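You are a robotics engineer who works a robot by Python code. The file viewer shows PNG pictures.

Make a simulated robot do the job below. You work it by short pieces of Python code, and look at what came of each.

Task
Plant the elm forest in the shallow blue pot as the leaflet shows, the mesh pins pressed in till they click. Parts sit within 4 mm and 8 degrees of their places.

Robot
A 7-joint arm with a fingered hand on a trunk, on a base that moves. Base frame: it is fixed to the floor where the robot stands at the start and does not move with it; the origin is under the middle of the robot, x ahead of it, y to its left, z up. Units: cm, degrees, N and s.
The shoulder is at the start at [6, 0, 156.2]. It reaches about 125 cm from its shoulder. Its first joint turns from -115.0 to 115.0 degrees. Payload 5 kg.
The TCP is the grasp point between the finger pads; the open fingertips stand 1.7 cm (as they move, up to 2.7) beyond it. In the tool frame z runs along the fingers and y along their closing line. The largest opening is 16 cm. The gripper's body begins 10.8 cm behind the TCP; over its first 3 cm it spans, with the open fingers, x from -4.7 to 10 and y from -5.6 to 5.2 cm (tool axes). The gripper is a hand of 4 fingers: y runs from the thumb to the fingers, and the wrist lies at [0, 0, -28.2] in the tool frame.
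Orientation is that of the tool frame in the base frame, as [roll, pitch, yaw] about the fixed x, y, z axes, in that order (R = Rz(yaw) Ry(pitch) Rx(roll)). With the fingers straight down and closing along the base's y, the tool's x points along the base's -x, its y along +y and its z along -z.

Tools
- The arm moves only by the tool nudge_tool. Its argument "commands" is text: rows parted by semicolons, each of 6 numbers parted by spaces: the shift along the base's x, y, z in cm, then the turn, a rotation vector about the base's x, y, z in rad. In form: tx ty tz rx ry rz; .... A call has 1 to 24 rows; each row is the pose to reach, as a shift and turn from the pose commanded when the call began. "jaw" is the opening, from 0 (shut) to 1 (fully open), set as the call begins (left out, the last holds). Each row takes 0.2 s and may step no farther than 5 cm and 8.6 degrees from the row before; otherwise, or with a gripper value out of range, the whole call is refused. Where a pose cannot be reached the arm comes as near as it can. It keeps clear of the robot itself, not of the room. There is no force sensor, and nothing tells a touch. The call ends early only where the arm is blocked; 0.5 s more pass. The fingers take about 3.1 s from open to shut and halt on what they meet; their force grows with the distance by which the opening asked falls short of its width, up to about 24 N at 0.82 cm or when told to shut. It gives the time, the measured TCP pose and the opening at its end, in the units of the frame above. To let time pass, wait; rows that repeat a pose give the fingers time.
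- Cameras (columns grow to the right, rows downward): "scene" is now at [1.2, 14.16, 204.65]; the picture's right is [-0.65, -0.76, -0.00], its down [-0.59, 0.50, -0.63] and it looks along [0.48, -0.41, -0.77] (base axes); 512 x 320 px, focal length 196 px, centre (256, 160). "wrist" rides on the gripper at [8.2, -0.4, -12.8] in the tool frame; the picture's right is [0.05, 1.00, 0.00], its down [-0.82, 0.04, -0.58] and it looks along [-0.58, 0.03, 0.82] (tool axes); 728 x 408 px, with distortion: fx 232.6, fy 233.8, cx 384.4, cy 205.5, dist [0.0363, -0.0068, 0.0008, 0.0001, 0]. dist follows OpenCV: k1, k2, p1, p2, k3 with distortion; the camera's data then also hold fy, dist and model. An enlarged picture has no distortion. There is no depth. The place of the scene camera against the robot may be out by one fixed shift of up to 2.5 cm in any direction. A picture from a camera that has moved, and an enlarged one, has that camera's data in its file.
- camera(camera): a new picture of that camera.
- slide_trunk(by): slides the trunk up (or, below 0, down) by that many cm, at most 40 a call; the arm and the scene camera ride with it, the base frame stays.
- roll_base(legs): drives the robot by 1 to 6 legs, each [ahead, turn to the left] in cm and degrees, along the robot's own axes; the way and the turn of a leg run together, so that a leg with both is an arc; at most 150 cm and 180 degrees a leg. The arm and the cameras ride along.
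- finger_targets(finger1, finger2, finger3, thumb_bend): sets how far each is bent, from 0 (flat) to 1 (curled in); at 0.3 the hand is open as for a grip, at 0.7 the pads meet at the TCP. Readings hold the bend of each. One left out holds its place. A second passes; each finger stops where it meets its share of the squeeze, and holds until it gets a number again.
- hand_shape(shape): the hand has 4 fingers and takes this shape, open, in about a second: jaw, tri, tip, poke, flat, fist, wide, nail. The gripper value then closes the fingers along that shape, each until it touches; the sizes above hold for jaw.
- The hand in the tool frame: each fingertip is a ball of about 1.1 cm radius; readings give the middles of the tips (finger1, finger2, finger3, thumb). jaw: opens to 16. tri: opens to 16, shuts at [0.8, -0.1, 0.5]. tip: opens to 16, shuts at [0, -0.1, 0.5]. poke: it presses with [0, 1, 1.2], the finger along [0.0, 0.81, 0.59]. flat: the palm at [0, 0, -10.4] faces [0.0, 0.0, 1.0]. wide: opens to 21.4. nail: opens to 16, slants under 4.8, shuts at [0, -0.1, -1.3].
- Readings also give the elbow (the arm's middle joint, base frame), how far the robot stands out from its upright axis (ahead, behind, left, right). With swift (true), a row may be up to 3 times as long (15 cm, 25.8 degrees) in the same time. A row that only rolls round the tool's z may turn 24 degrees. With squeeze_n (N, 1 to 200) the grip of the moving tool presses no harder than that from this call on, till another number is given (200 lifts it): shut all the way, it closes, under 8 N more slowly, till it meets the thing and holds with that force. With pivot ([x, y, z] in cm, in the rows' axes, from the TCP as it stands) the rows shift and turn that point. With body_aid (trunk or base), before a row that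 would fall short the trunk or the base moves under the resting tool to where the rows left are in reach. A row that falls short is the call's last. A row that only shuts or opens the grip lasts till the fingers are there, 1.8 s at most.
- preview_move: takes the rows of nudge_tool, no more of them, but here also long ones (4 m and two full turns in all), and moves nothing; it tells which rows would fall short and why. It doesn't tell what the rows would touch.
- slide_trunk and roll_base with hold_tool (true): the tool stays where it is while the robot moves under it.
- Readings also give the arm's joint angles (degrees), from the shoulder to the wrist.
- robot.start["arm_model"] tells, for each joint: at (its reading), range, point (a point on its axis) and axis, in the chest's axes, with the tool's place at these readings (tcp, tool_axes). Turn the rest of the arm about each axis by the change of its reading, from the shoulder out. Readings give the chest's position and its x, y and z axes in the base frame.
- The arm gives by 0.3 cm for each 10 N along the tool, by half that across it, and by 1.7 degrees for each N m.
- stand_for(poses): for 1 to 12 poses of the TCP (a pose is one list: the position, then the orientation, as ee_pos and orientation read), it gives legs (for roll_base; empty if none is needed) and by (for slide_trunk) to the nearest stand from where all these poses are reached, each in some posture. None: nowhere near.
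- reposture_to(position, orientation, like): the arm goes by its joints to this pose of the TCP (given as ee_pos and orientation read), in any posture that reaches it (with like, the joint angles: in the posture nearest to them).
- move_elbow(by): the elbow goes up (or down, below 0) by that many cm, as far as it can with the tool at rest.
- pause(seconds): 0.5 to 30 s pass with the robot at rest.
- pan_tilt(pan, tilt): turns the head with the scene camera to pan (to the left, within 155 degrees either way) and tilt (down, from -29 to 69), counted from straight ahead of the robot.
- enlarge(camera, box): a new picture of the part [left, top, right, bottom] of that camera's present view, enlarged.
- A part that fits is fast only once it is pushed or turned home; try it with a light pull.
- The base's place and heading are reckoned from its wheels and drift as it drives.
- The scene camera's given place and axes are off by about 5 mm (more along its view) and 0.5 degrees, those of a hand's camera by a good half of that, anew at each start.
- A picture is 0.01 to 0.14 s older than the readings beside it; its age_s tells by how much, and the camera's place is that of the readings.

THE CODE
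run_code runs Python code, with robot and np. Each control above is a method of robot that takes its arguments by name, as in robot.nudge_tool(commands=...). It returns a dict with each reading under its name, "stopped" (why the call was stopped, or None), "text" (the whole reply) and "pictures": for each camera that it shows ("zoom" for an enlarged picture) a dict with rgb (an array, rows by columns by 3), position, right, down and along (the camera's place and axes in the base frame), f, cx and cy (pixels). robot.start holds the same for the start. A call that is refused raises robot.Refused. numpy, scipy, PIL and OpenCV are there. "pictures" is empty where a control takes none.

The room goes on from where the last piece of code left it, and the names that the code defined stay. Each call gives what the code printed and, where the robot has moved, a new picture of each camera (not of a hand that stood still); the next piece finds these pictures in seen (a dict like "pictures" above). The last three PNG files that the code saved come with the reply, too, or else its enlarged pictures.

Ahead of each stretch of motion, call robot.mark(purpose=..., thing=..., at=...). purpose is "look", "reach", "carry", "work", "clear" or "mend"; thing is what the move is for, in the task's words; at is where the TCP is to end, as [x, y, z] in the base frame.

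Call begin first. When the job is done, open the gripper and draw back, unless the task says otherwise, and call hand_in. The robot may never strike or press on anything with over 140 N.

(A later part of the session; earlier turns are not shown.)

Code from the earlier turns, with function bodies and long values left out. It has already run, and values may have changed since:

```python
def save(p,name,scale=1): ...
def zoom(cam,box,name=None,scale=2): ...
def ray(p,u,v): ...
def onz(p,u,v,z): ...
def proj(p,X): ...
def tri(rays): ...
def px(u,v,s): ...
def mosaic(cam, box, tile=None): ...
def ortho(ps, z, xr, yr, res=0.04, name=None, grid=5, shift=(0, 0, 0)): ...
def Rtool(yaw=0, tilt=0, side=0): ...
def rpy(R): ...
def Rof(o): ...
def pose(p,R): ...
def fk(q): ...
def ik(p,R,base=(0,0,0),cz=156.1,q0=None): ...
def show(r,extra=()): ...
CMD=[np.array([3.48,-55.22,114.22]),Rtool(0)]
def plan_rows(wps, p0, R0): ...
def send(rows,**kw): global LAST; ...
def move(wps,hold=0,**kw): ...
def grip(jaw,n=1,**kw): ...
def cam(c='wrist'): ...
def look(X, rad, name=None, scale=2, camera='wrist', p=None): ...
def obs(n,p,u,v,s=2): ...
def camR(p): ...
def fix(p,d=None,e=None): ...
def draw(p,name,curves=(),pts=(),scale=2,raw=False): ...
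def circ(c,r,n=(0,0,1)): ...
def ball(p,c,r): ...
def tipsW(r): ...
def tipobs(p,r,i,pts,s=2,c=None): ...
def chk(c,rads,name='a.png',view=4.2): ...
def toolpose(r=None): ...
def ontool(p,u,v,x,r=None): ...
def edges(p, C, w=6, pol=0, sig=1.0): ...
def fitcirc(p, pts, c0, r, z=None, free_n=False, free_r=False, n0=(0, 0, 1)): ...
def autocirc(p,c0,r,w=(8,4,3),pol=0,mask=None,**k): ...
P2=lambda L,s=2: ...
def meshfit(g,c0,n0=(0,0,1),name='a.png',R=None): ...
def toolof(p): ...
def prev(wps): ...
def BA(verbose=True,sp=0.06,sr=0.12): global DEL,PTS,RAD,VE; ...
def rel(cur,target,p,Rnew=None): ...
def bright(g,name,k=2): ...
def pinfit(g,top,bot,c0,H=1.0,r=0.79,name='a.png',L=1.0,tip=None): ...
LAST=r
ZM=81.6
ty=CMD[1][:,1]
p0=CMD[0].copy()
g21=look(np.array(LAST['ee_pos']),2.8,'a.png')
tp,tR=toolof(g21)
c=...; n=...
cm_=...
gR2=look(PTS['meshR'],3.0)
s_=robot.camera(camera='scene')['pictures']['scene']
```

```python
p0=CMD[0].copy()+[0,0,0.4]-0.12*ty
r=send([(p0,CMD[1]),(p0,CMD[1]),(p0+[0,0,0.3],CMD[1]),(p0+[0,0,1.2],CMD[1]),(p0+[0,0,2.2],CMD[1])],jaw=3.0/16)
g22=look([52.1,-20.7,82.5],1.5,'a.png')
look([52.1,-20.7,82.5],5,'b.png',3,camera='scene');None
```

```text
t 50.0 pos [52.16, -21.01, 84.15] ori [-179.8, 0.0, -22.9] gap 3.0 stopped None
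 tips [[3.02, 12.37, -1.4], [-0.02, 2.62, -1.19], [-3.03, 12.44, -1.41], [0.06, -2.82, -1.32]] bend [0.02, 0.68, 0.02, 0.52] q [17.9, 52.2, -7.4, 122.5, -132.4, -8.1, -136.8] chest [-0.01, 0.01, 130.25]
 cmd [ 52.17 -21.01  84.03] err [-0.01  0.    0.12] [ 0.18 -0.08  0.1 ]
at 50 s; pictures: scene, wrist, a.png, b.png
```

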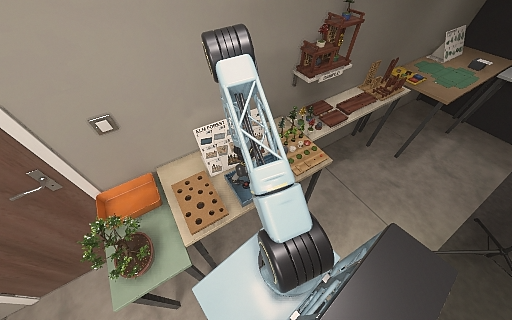

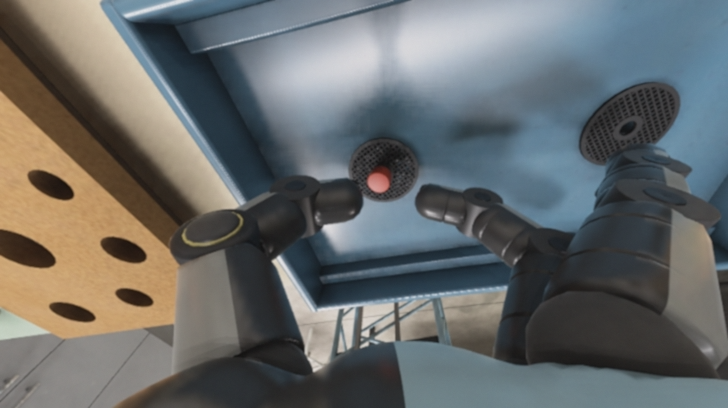

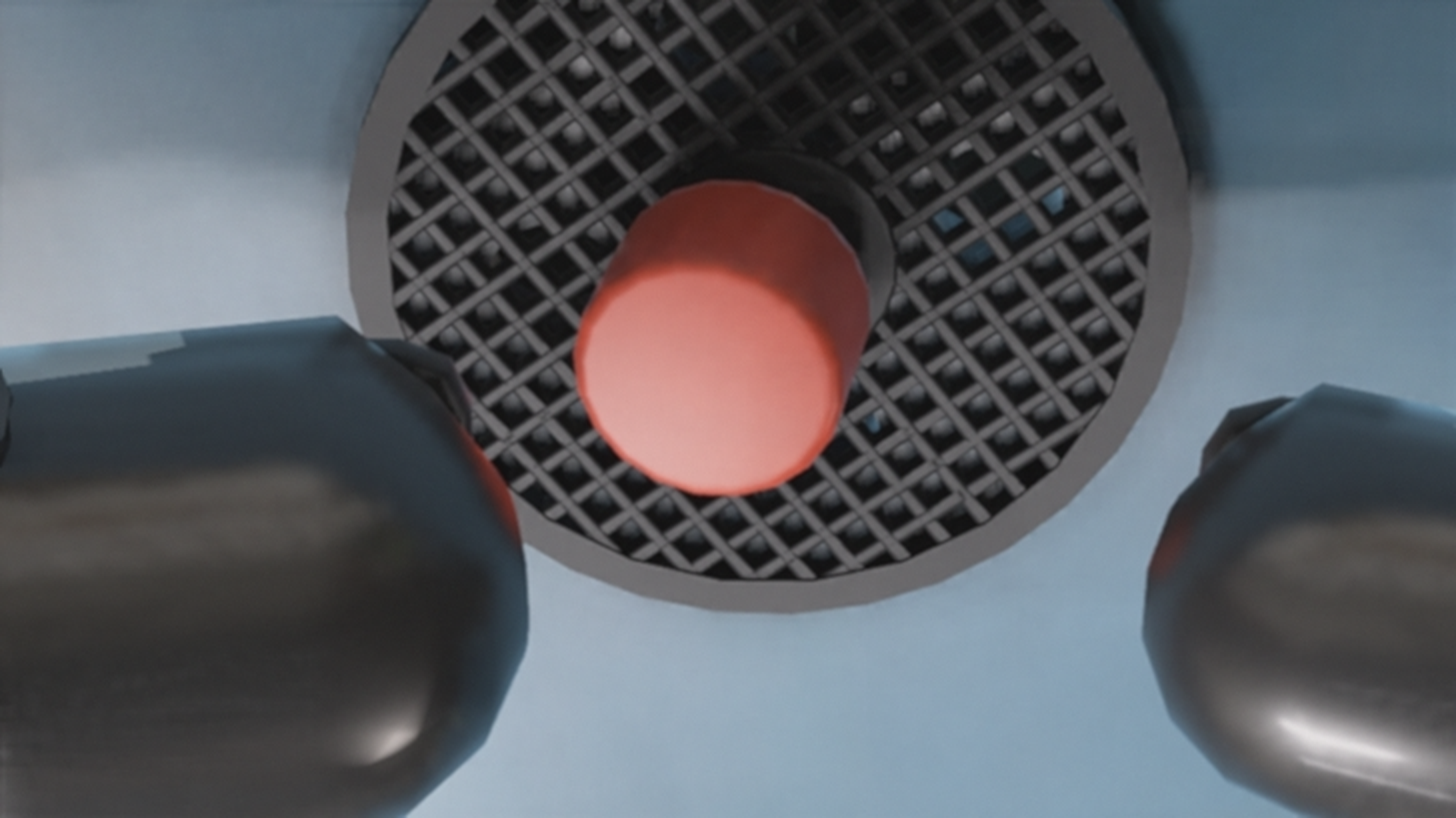

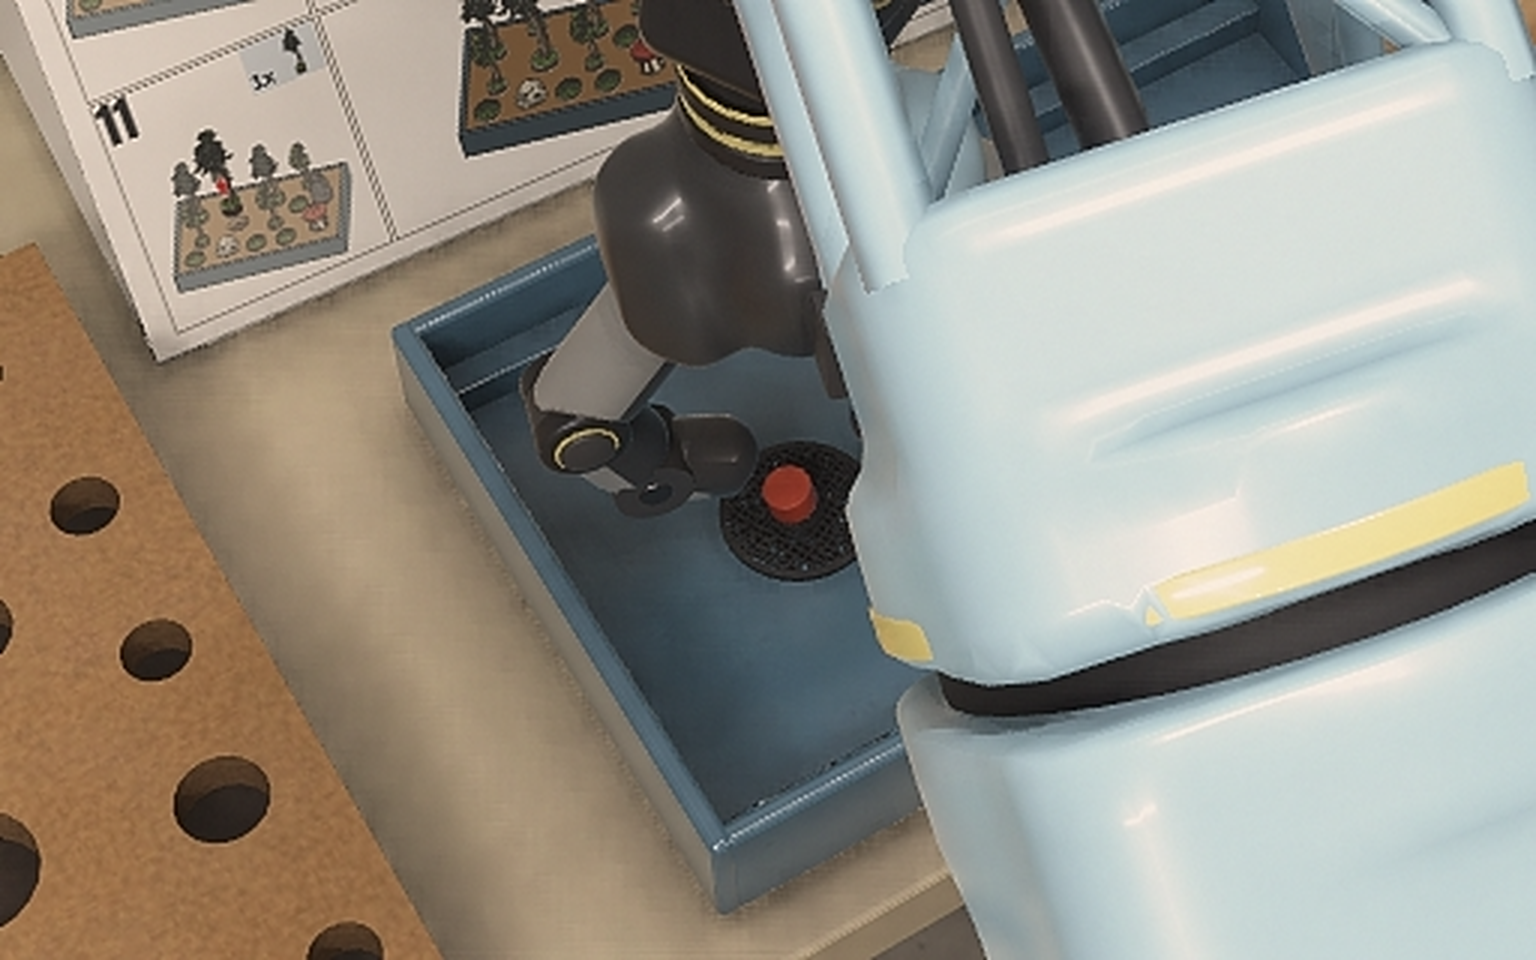

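```python
tp,tR=toolof(g22)
top=[(700,263),(640,277),(595,315),(575,370),(595,432),(655,480),(725,496),(790,480),(830,435),(841,385),(820,322),(770,280)]
bot=[(735,180),(690,185),(650,207),(790,194),(835,228),(862,275),(870,320)]
c,n=pinfit(g22,top,bot,np.array([52.15,-20.4,82.97]),H=0.95,name=None)
cm_=fitcirc(g22,P2([(347,230),(365,125),(420,20),(1135,30),(1180,140),(1192,240),(1160,390),(1080,505),(930,590),(780,614),(620,592)]),[52.06,-20.7,ZM],2.595,z=ZM);print(cm_)
tgt=np.array([c[0],c[1],0])*0.5+0.5*np.array([cm_[0][0],cm_[0][1],0])
pn,Rn=rel(tp+tR@[0,-0.1,0],[tgt[0],tgt[1],83.5],g22);print(pn)
r=send([(CMD[0]+(pn-CMD[0])*s,Rn) for s in (0.25,0.5,0.75,1.0)],jaw=0,squeeze_n=200)
g23=look(np.array(LAST['ee_pos']),2.8,'a.png');print(toolof(g23)[0])
```

```text
top [ 52.248 -20.305  82.89 ] n [0.033 0.146 0.989] tool c [-0.1  -0.8   0.98] tool n [-0.029 -0.148 -0.989] res 0.02
(array([ 52.2095607 , -20.62960644,  81.6       ]), array([0., 0., 1.]), 2.595, np.float64(0.0334397199655081))
[ 52.33349989 -20.48860656  83.66451246]
t 51.3 pos [52.25, -20.53, 83.7] ori [-179.8, 0.0, -22.9] gap 0.38 stopped None
 tips [[3.02, 12.37, -1.4], [-0.01, 0.99, -1.17], [-3.01, 12.45, -1.54], [-0.03, -1.7, -1.31]] bend [0.01, 0.74, 0.02, 0.59] q [17.6, 52.7, -7.1, 122.4, -132.1, -7.7, -136.6] chest [-0.02, 0.0, 130.25]
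 cmd [ 52.33 -20.49  83.66] err [-0.08 -0.04  0.04] [ 0.18 -0.08  0.1 ]
[ 52.37759248 -20.67208198  83.59040559]
at 51 s; pictures: scene, wrist, a.png
```

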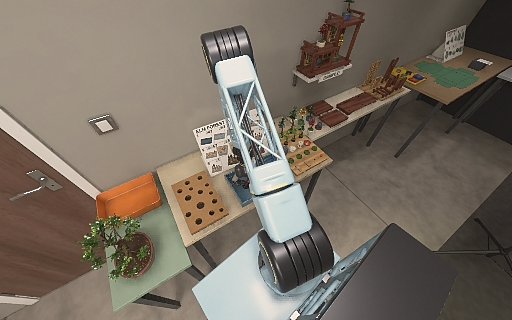

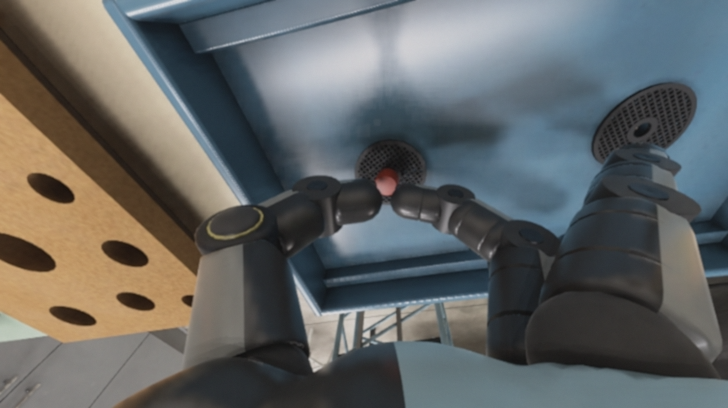

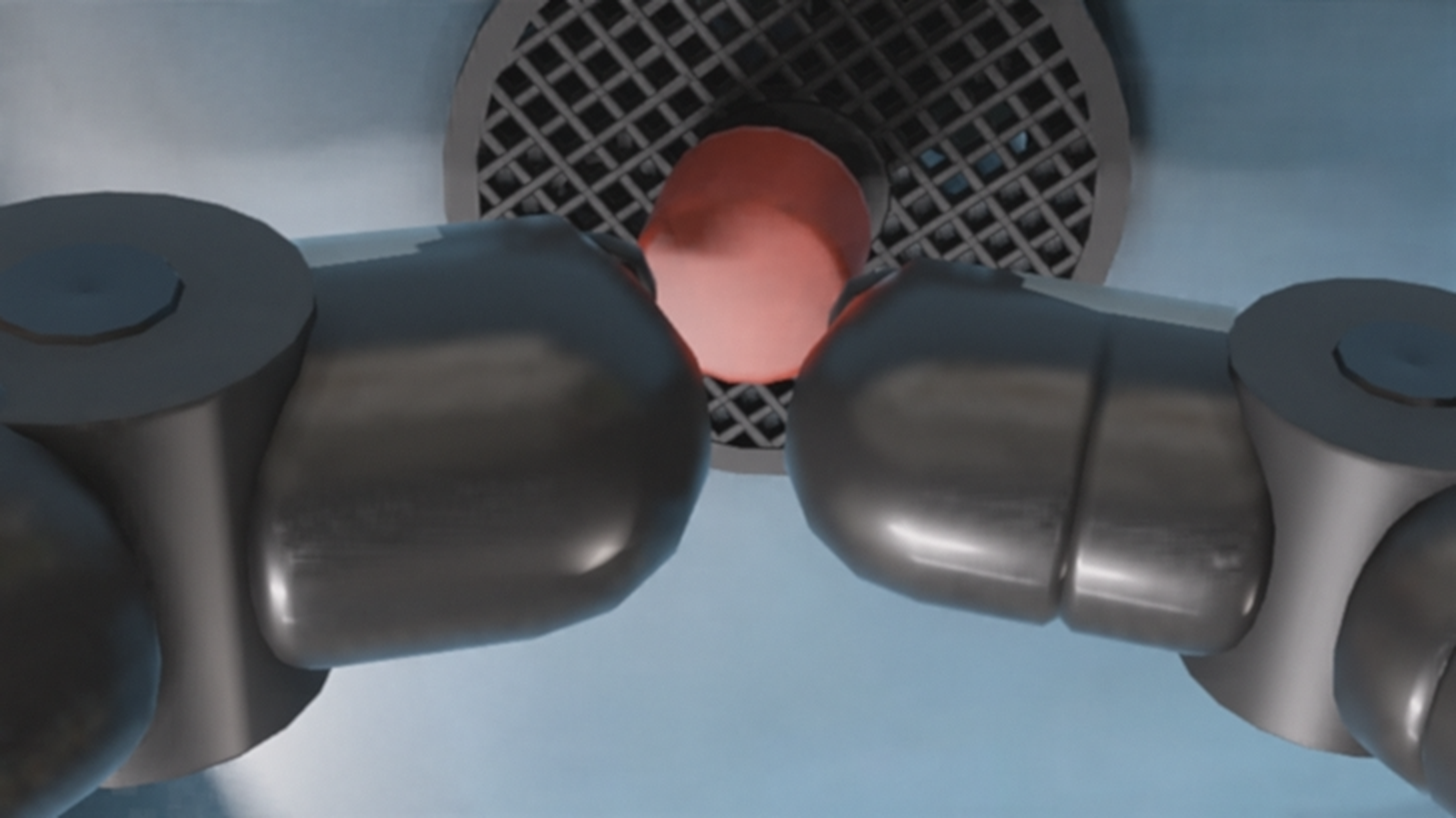

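```python
robot.mark(purpose='work',thing='mesh pin',at=[52.25,-20.6,82.3])
p0=CMD[0].copy()
r=send([(np.array([p0[0],p0[1],z])+s*ty,CMD[1]) for z,s in ((83.2,0),(82.9,0.04),(82.6,0.08),(82.3,0.1),(82.1,0.1),(82.1,0.1))])
g24=look(np.array(LAST['ee_pos']),2.8,'a.png');print(toolof(g24)[0])
```

```text
t 53.0 pos [52.26, -20.78, 82.63] ori [-179.9, -0.1, -22.9] gap 0.01 stopped None
 tips [[3.0, 9.94, 0.3], [0.0, 0.63, -1.37], [-3.04, 9.87, 0.35], [-0.06, -1.12, -1.63]] bend [0.23, 0.77, 0.23, 0.87] q [18.9, 54.0, -5.8, 121.8, -132.0, -6.4, -137.3] chest [-0.17, 0.0, 130.2]
 cmd [ 52.29 -20.58  82.1 ] err [-0.03 -0.2   0.53] [ 0.05 -0.13  0.1 ]
[ 52.08127099 -20.89675165  82.41724225]
at 53 s; pictures: scene, wrist, a.png
```

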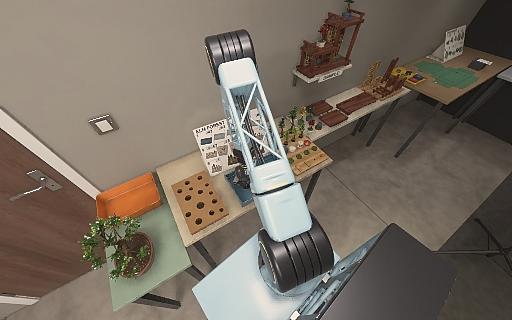

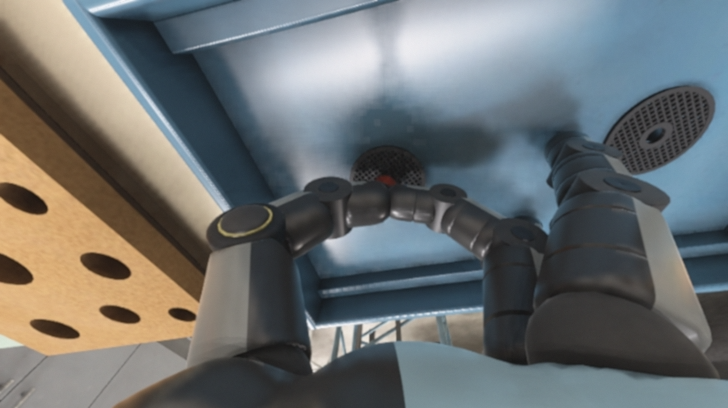

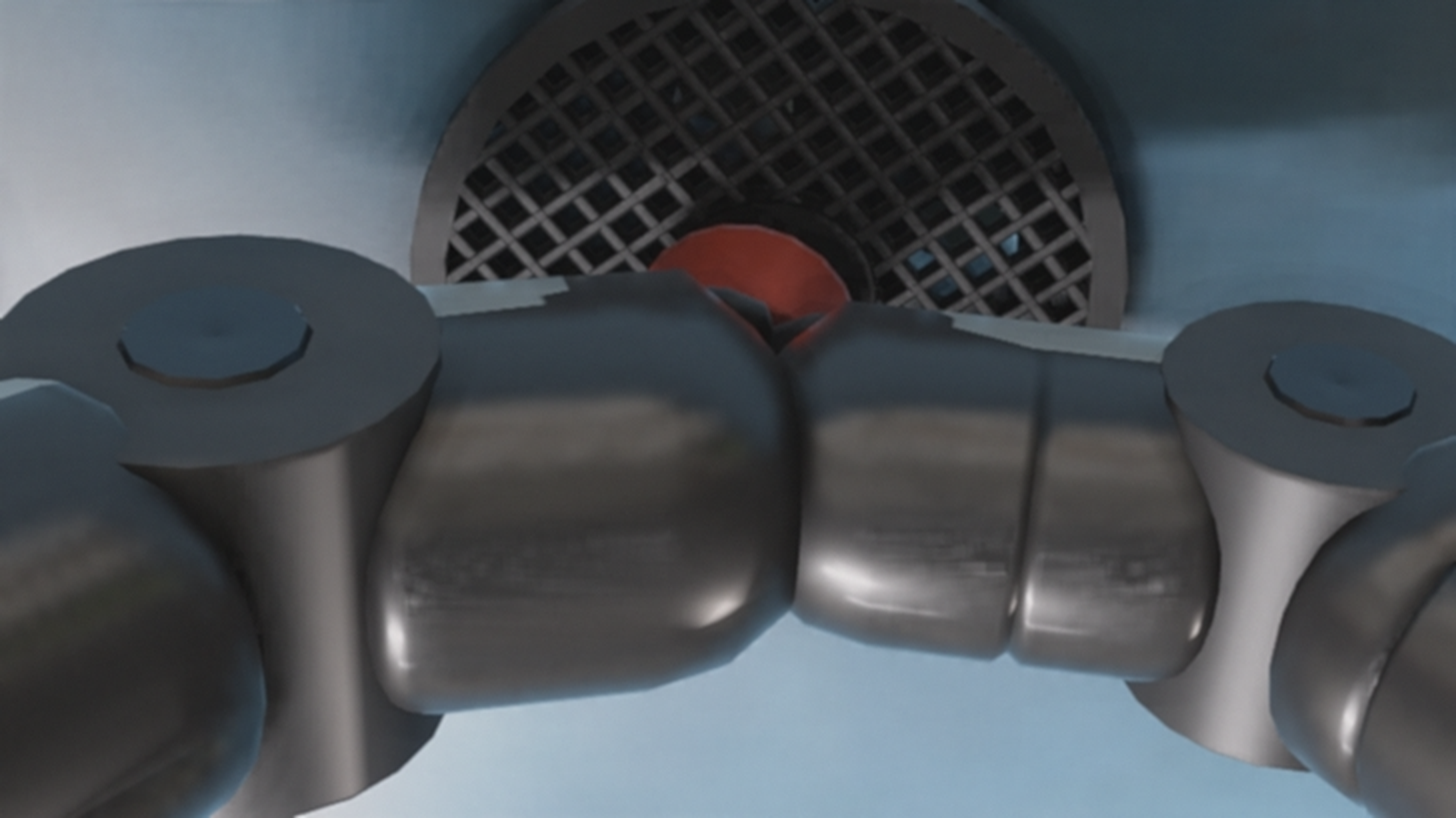

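```python
p0=CMD[0].copy()
r=send([(p0+[0,0,dz]+s*ty,CMD[1]) for dz,s in ((0.15,0),(0.15,0.05),(0.0,0.08),(-0.25,0.1),(-0.5,0.1),(-0.5,0.1))],jaw=0.35/16)
g25=look(np.array(LAST['ee_pos']),2.8,'a.png');print(toolof(g25)[0])
```

```text
t 54.7 pos [52.2, -20.66, 82.01] ori [-179.8, 0.0, -22.9] gap 0.46 stopped None
 tips [[3.03, 12.46, -1.47], [0.01, 0.95, -1.31], [-2.96, 12.5, -1.54], [-0.06, -1.35, -1.55]] bend [0.01, 0.75, 0.01, 0.87] q [19.5, 54.5, -5.3, 121.6, -132.0, -5.9, -137.5] chest [-0.16, 0.03, 130.2]
 cmd [ 52.26 -20.67  81.6 ] err [-0.06  0.01  0.41] [ 0.18 -0.08  0.1 ]
[ 52.17249615 -20.83485517  82.06721538]
at 55 s; pictures: scene, wrist, a.png
```

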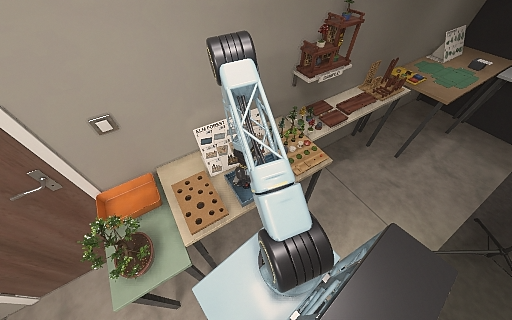

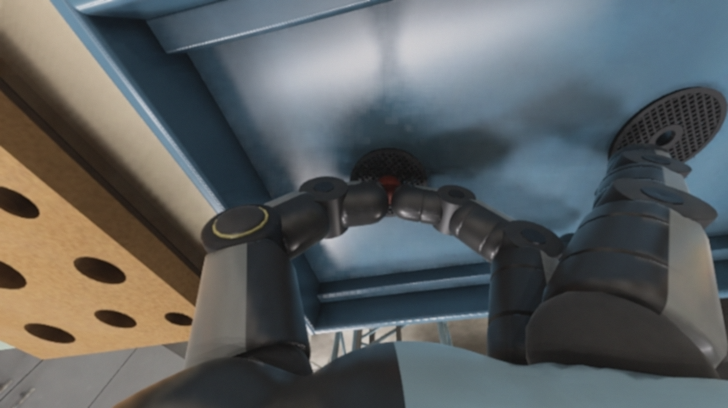

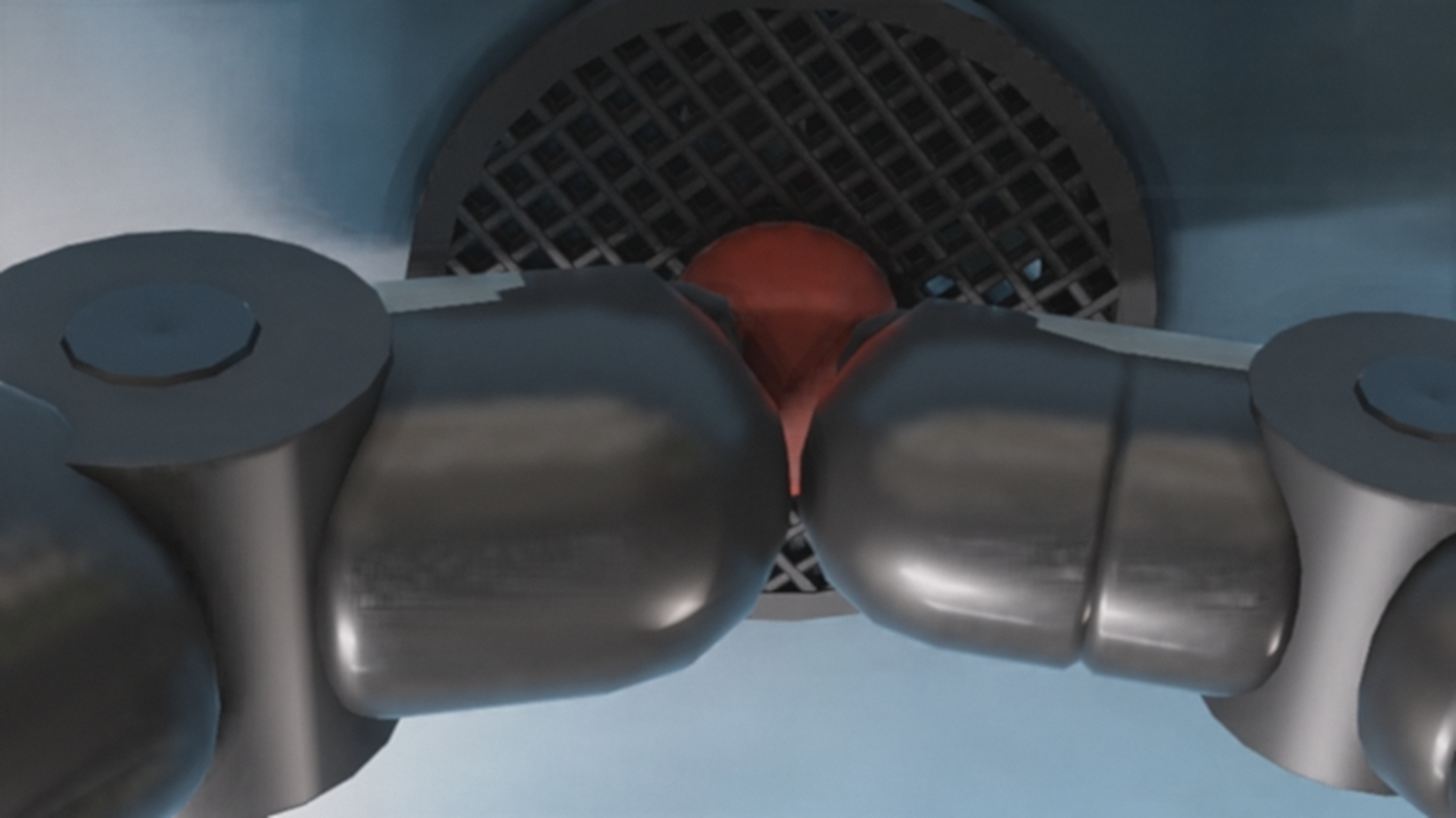

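```python
cm_=fitcirc(g25,P2([(408,275),(425,195),(490,90),(580,15),(985,15),(1080,90),(1140,190),(1157,280),(1156,325),(800,620),(760,618),(850,616)]),[52.06,-20.7,ZM],2.595,z=ZM);print(cm_)
for z in (81.6,81.7,81.8):
    print(fitcirc(g25,P2([(788,221),(745,228),(705,250),(682,280),(830,228),(870,255),(893,295)]),[52.06,-20.7,z],0.79,z=z))
c=cm_[0];draw(g25,'a.png',[circ(c,2.595),circ(c,0.79),circ(c+[0,0,1],0.79)])
```

```text
(array([ 52.21131874, -20.71042618,  81.6       ]), array([0., 0., 1.]), 2.595, np.float64(0.01334541948716339))
(array([ 52.21893782, -20.73407254,  81.6       ]), array([0., 0., 1.]), 0.79, np.float64(0.004562305922416576))
(array([ 52.26873062, -20.75089879,  81.7       ]), array([0., 0., 1.]), 0.79, np.float64(0.005636641946875409))
(array([ 53.42681554, -21.49401846,  81.8       ]), array([0., 0., 1.]), 0.79, np.float64(0.24528113436645904))
at 55 s; pictures: a.png
```

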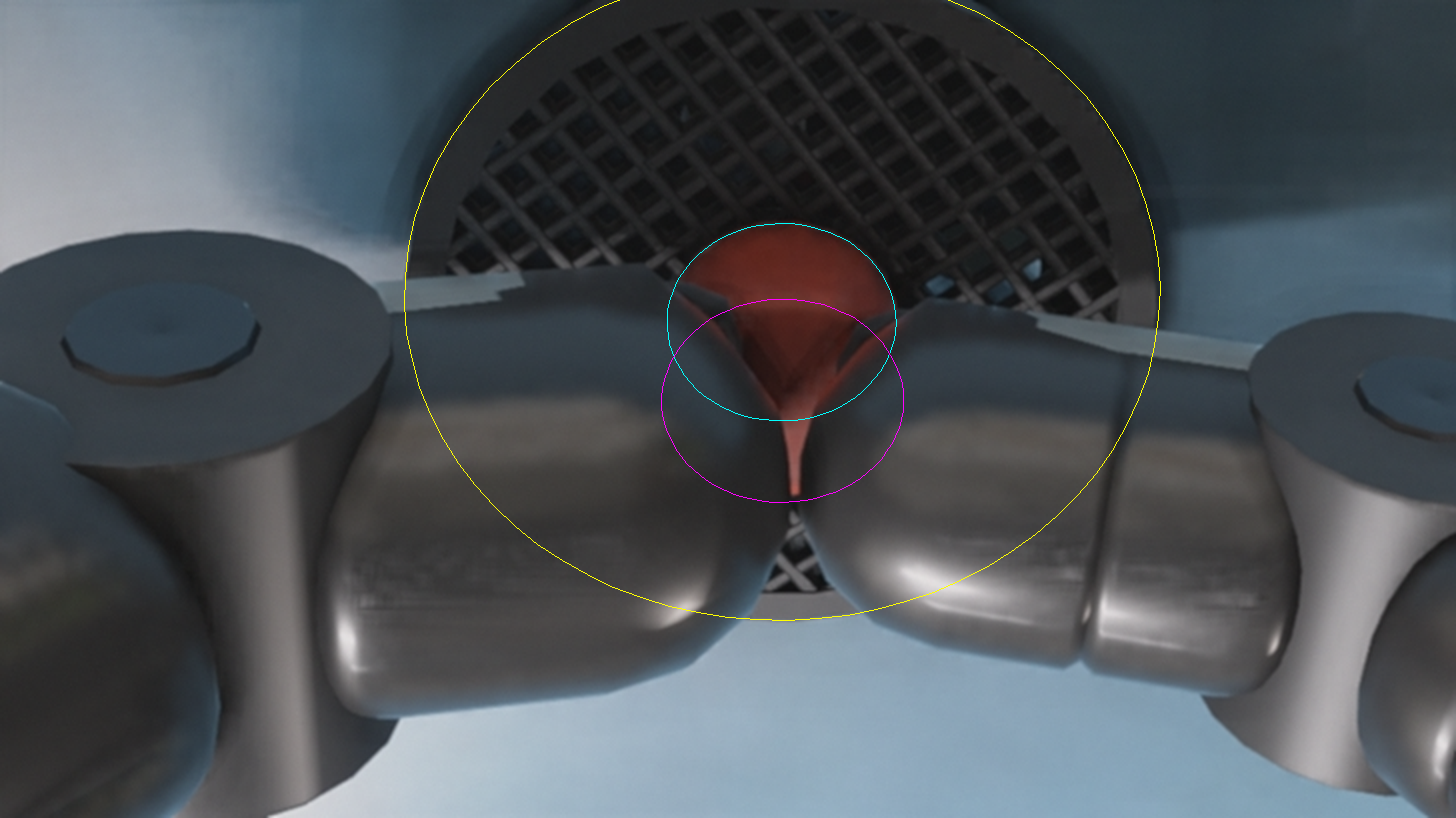

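```python
p0=CMD[0].copy();Rn=CMD[1]
at=lambda z,s=0:(np.array([p0[0],p0[1],z])+s*ty,Rn)
r=send([at(81.35),at(81.35),at(82.0),at(82.75)])
r=send([at(82.8),at(82.8),at(82.3),at(81.8)],jaw=2.6/16)
r=grip(1.0/16,squeeze_n=2.5)
g26=look(np.array(LAST['ee_pos']),2.8,'a.png');print(toolof(g26)[0])
```

```text
t 56.0 pos [52.26, -20.53, 82.76] ori [-179.8, 0.0, -22.9] gap 0.54 stopped None
 tips [[3.03, 12.46, -1.47], [0.04, 1.73, -0.75], [-2.96, 12.5, -1.54], [-0.02, -1.83, -1.1]] bend [0.01, 0.71, 0.01, 0.6] q [18.7, 53.6, -6.0, 122.1, -132.0, -6.6, -137.2] chest [-0.12, 0.01, 130.17]
 cmd [ 52.26 -20.67  82.75] err [0.   0.14 0.01] [ 0.18 -0.08  0.1 ]
t 57.9 pos [52.23, -20.75, 81.82] ori [-179.8, 0.1, -22.9] gap 2.35 stopped None
 tips [[3.03, 12.46, -1.47], [0.0, 2.23, -1.16], [-2.96, 12.5, -1.54], [-0.02, -2.53, -1.38]] bend [0.01, 0.69, 0.01, 0.54] q [19.5, 54.8, -5.2, 121.5, -131.9, -5.8, -137.5] chest [0.04, 0.02, 130.29]
 cmd [ 52.26 -20.67  81.8 ] err [-0.03 -0.08  0.02] [0.22 0.01 0.1 ]
t 59.2 pos [52.22, -20.76, 81.81] ori [-179.8, 0.0, -22.9] gap 1.2 stopped None
 tips [[2.98, 11.89, -1.01], [0.03, 1.47, -1.29], [-3.03, 12.03, -1.07], [0.01, -2.02, -1.4]] bend [0.05, 0.73, 0.04, 0.58] q [19.6, 54.8, -5.1, 121.5, -131.9, -5.8, -137.6] chest [0.04, 0.0, 130.29]
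 cmd [ 52.26 -20.67  81.8 ] err [-0.04 -0.09  0.01] [ 0.18 -0.08  0.1 ]
[ 52.13202606 -20.79428532  81.67366471]
at 59 s; pictures: scene, wrist, a.png
```

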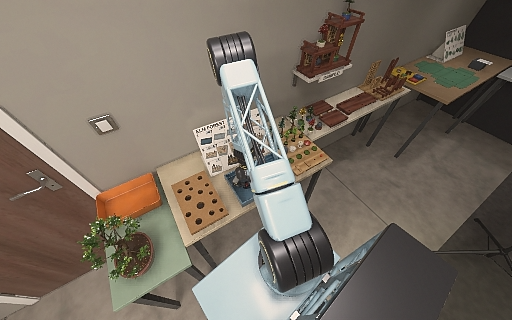

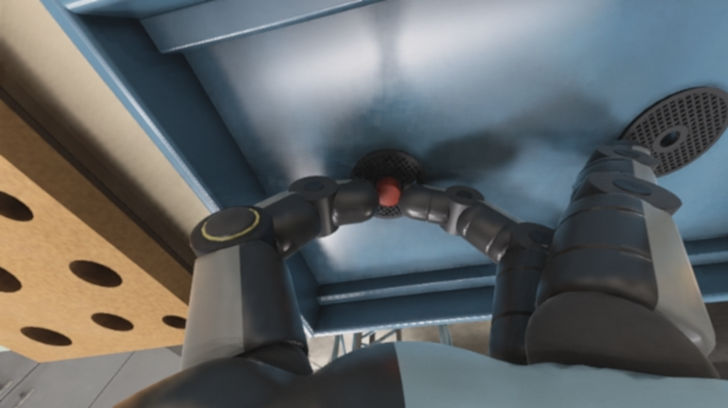

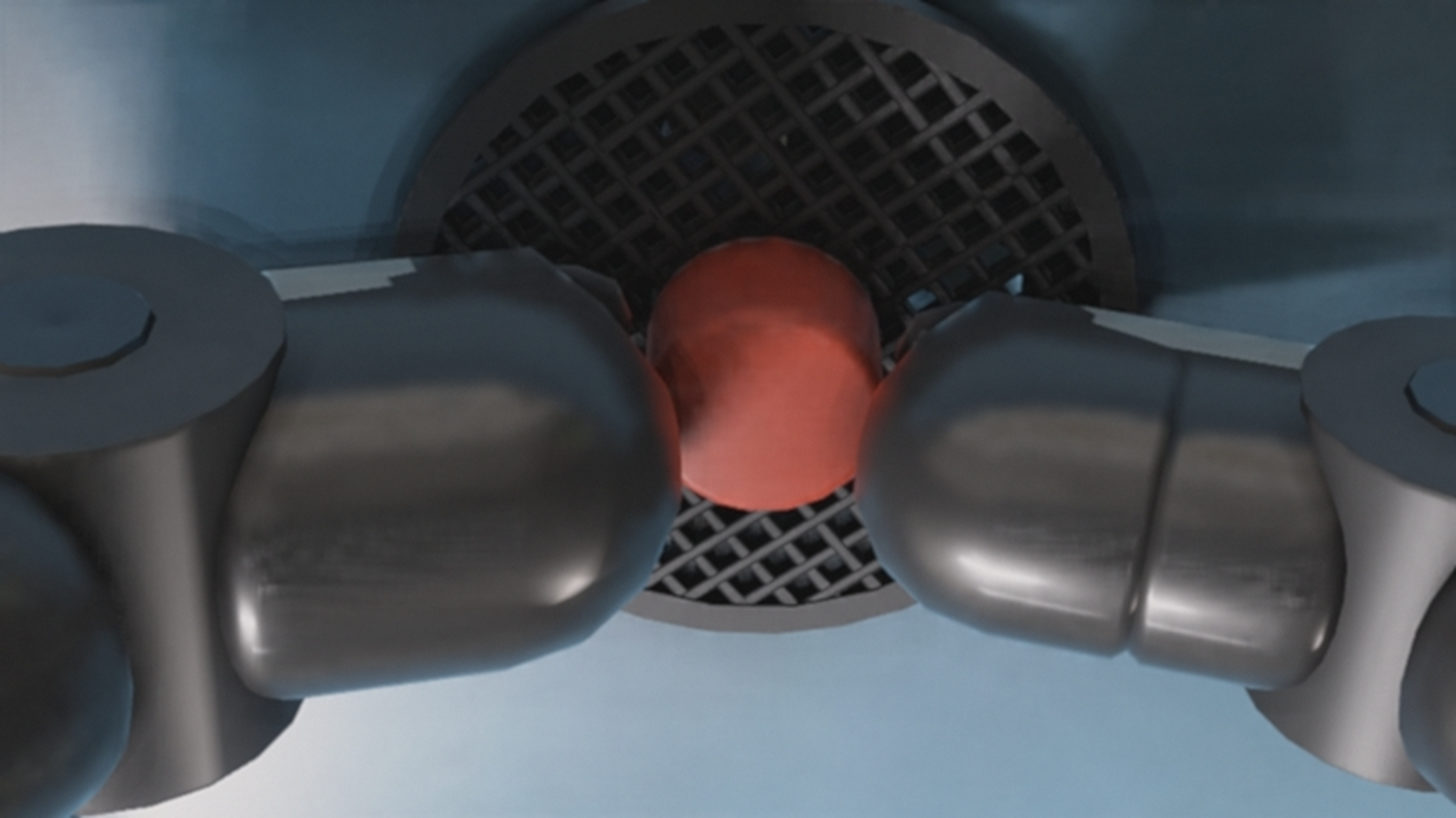

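```python
r=send([at(82.0),at(82.2),at(82.4)])
g27=look([52.2,-20.7,82.0],2.8);print(toolof(g27)[0])
c=np.array([52.21,-20.71,ZM]);draw(g27,'a.png',[circ(c,2.595),circ(c,0.79),circ(c+[0,0,1],0.79)])
```

```text
t 60.3 pos [52.23, -20.59, 82.4] ori [-179.8, 0.0, -22.9] gap 1.0 stopped None
 tips [[3.0, 12.24, -1.19], [-0.03, 1.48, -1.05], [-3.07, 12.41, -1.51], [0.01, -1.79, -1.4]] bend [0.04, 0.72, 0.02, 0.58] q [19.1, 54.2, -5.6, 121.8, -131.9, -6.2, -137.4] chest [0.05, 0.0, 130.29]
 cmd [ 52.26 -20.67  82.4 ] err [-0.03  0.08  0.  ] [ 0.18 -0.08  0.1 ]
[ 52.07259683 -20.84232119  82.34801522]
at 60 s; pictures: scene, wrist, a.png
```

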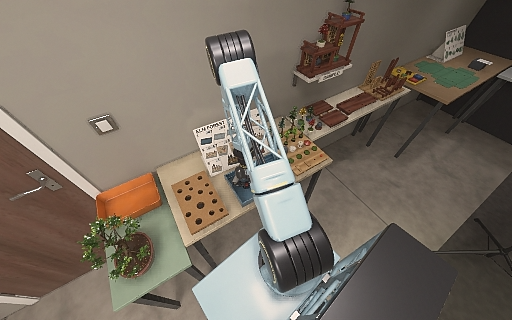

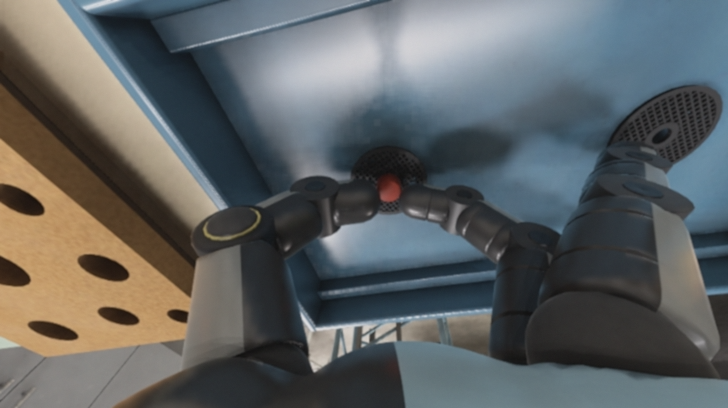

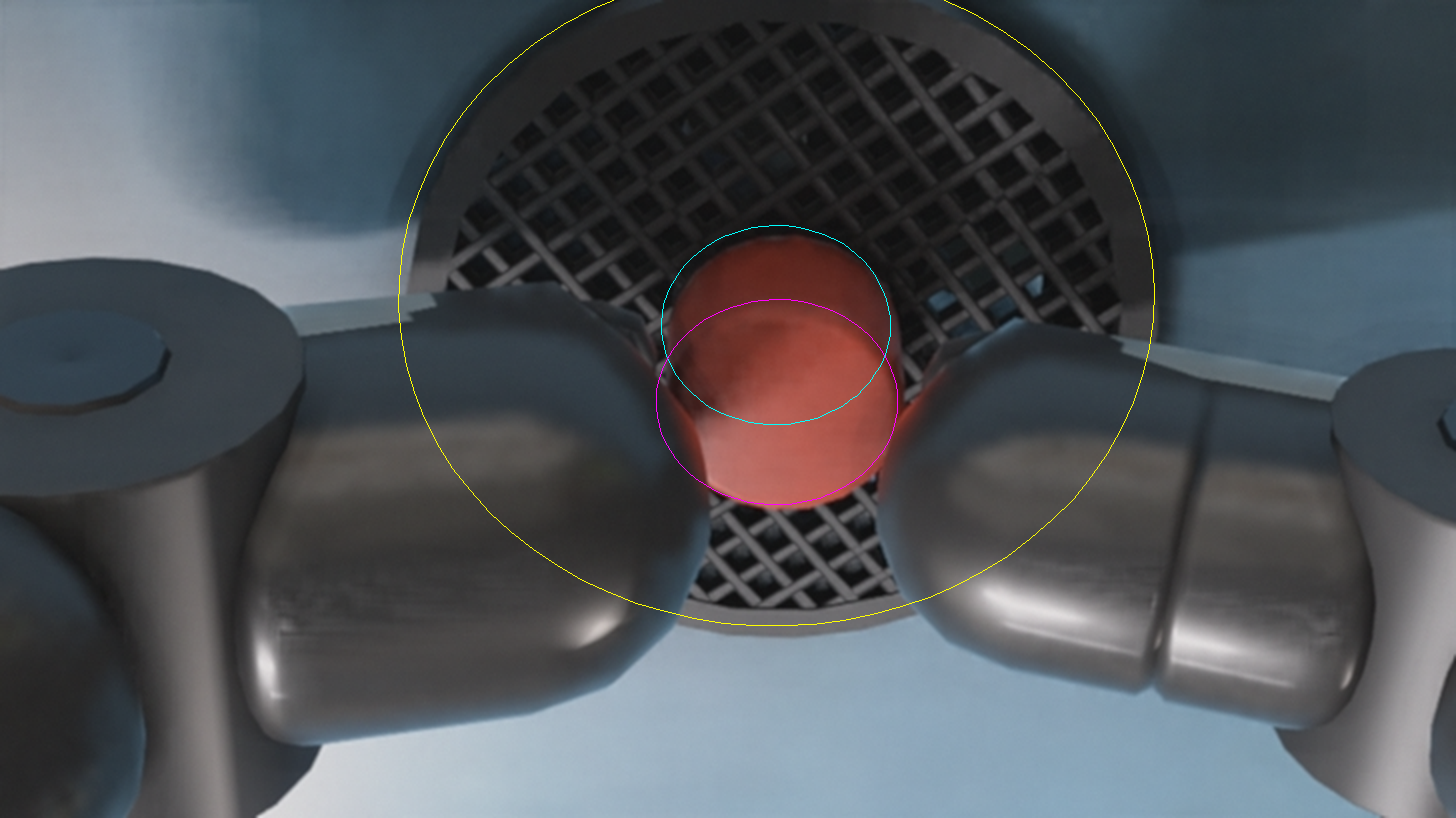

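```python
BA(False);P2p=PTS['pin2'].copy();print(P2p)
robot.mark(purpose='reach',thing='mesh pin',at=[float(P2p[0]),float(P2p[1]),81.6])
Rq=Rtool(44)
r=move([([52.2,-20.8,84.0],None,1.6),([50,-24,88.5],Rtool(148),3.5,1),([39.5,-47,89],Rtool(98),4.5,1),([38,-69,88],Rtool(50),4.2,1),([P2p[0],P2p[1],84.3],Rq,2.2)],jaw=2.8/16,squeeze_n=8,hold=1)
g28=look(P2p,3.0);T=tipsW(LAST)
draw(g28,'a.png',[circ(P2p,0.79),circ(P2p-[0,0,1.0],0.79)],[P2p])
```

```text
[ 37.89067942 -71.37756617  82.73834234]
t 64.4 pos [37.91, -71.44, 84.1] ori [-179.9, -0.1, -135.9] gap 2.61 stopped None
 tips [[2.96, 12.05, -1.24], [0.0, 2.43, -1.07], [-3.07, 12.41, -1.51], [-0.06, -2.64, -1.39]] bend [0.03, 0.68, 0.02, 0.53] q [40.3, 75.6, -44.2, 77.8, -120.1, -51.1, -55.2] chest [-0.03, -0.03, 130.03]
 cmd [ 37.89 -71.38  84.3 ] err [ 0.02 -0.06 -0.2 ] [-0.14  0.    0.1 ]
at 64 s; pictures: scene, wrist, a.png
```

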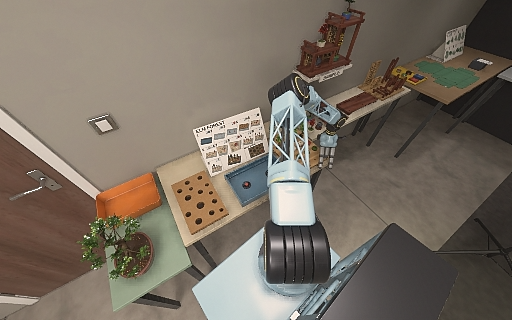

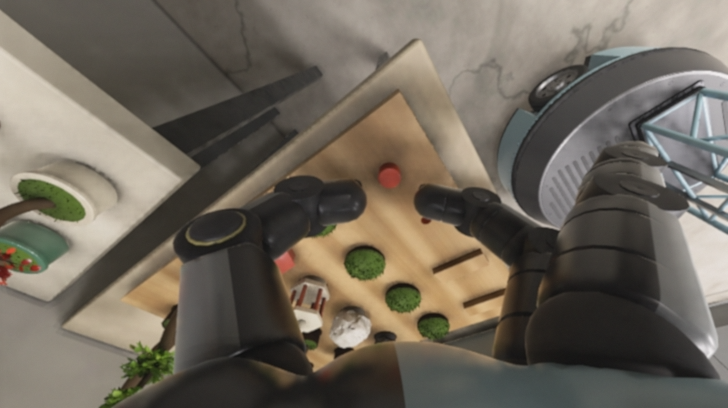

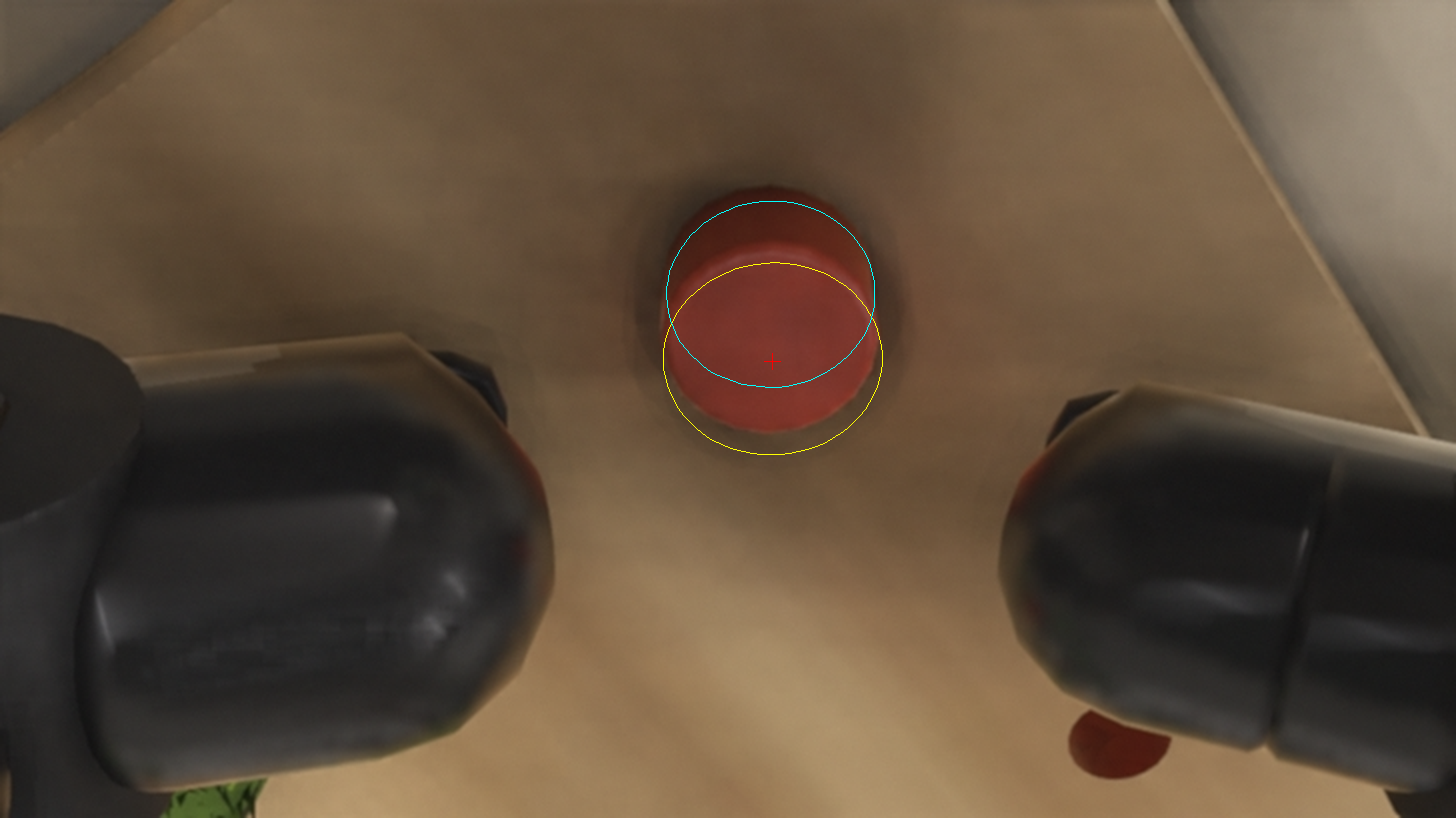

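```python
obs('pin2',g28,770,337)
c=onz(fix(g28),*px(770,337,2),82.73);tp,tR=toolof(g28)
p0=CMD[0]+(c-tp)+0.22*Rq[:,1];p0[2]=81.62;print(c,p0,tp)
r=move([(p0+[0,0,1.0],Rq,1.6),(p0,Rq,0.5)])
r=grip(0.8/16,squeeze_n=4)
g29=look(c,2.0,'a.png');print(toolof(g29)[0])
```

```text
[ 37.77241689 -71.53688516  82.73      ] [ 37.66004314 -71.37903235  81.62      ] [ 37.85022833 -71.37716423  84.00755827]
t 65.4 pos [37.67, -71.46, 81.54] ori [-179.9, -0.2, -135.9] gap 2.61 stopped None
 tips [[2.96, 12.05, -1.24], [0.0, 2.43, -1.07], [-3.07, 12.41, -1.51], [-0.06, -2.64, -1.39]] bend [0.03, 0.68, 0.02, 0.53] q [41.4, 77.2, -42.5, 76.6, -120.3, -49.5, -55.0] chest [0.03, -0.01, 129.87]
 cmd [ 37.66 -71.38  81.62] err [ 0.01 -0.08 -0.08] [-0.21  0.07  0.1 ]
t 66.9 pos [37.68, -71.46, 81.57] ori [-179.9, -0.2, -135.9] gap 1.09 stopped None
 tips [[3.0, 11.66, -0.7], [0.05, 1.35, -1.16], [-2.96, 11.53, -0.69], [0.03, -2.01, -1.38]] bend [0.09, 0.73, 0.1, 0.57] q [41.4, 77.1, -42.5, 76.6, -120.2, -49.5, -55.1] chest [0.04, 0.01, 129.87]
 cmd [ 37.66 -71.38  81.62] err [ 0.02 -0.08 -0.05] [-0.21  0.07  0.1 ]
[ 37.75790494 -71.30983085  81.61020502]
at 67 s; pictures: scene, wrist, a.png
```

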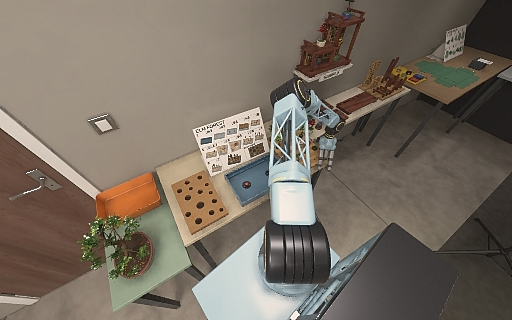

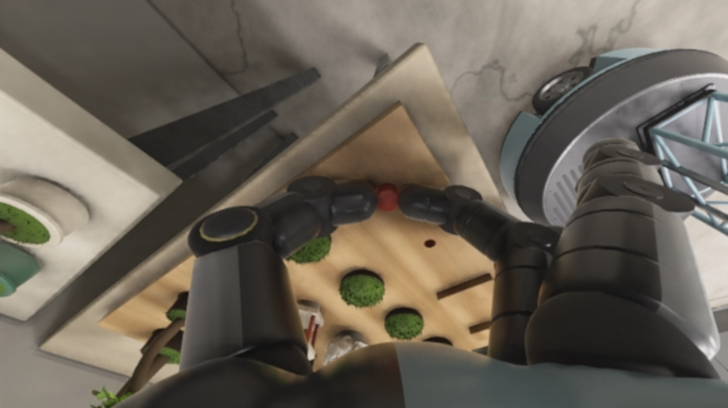

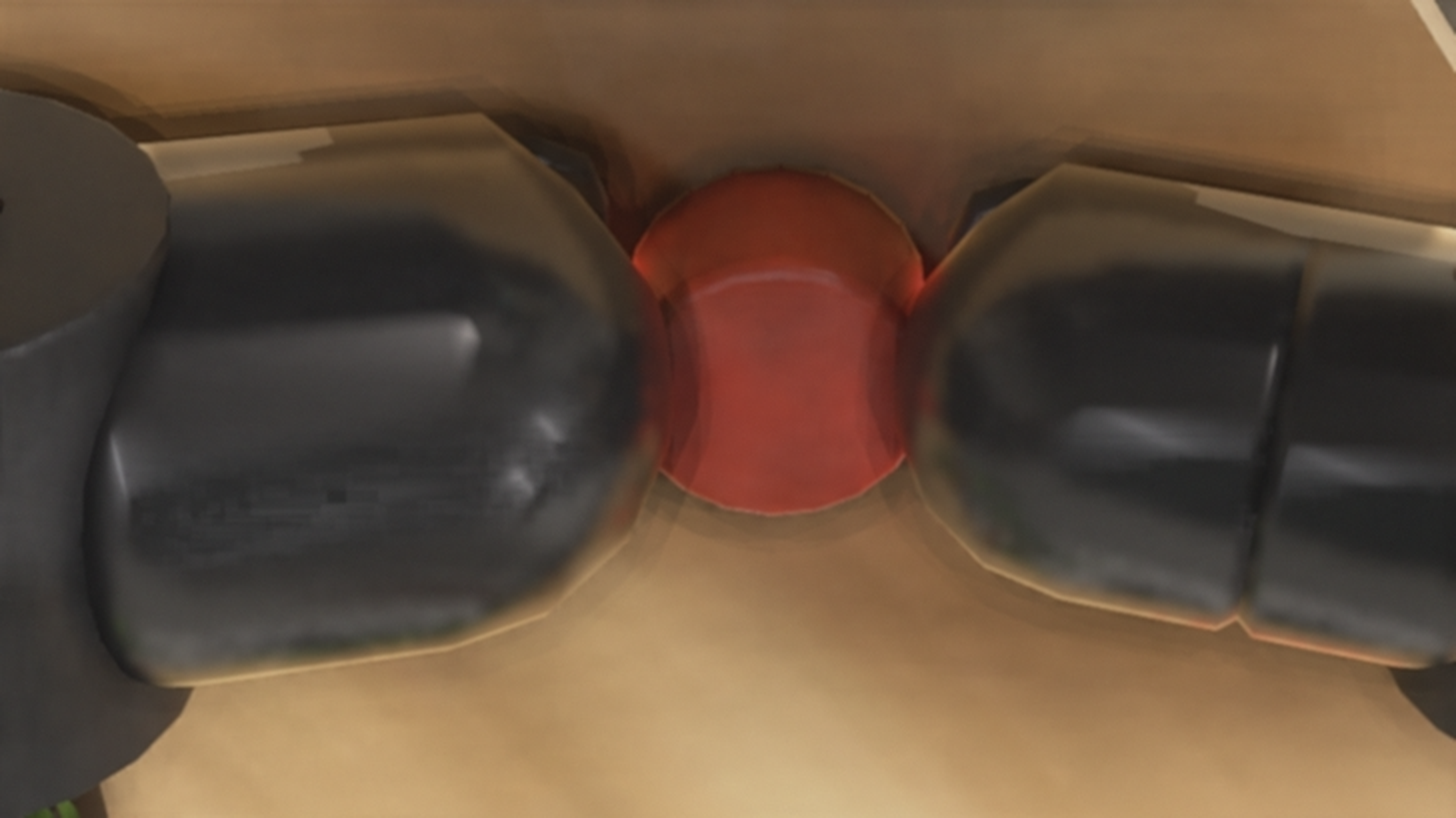

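```python
robot.mark(purpose='carry',thing='mesh pin',at=[49.72,-36.45,82.0])
p0=CMD[0].copy()
r=move([(p0+[0,0,2.4],Rq,0.8),(p0+[0,0.3,4.0],Rq,1.7)])
g30=look(np.array(LAST['ee_pos']),2.0,'a.png')
```

```text
t 68.2 pos [37.73, -71.18, 85.4] ori [-179.8, -0.2, -135.9] gap 1.02 stopped None
 tips [[2.96, 10.53, -0.07], [0.05, 1.35, -1.16], [-3.06, 10.43, -0.11], [-0.06, -1.91, -1.36]] bend [0.19, 0.73, 0.18, 0.57] q [40.1, 73.8, -44.0, 79.3, -121.1, -50.9, -55.4] chest [0.05, -0.01, 129.87]
 cmd [ 37.66 -71.08  85.62] err [ 0.07 -0.1  -0.22] [-0.28  0.    0.1 ]
at 68 s; pictures: scene, wrist, a.png
```

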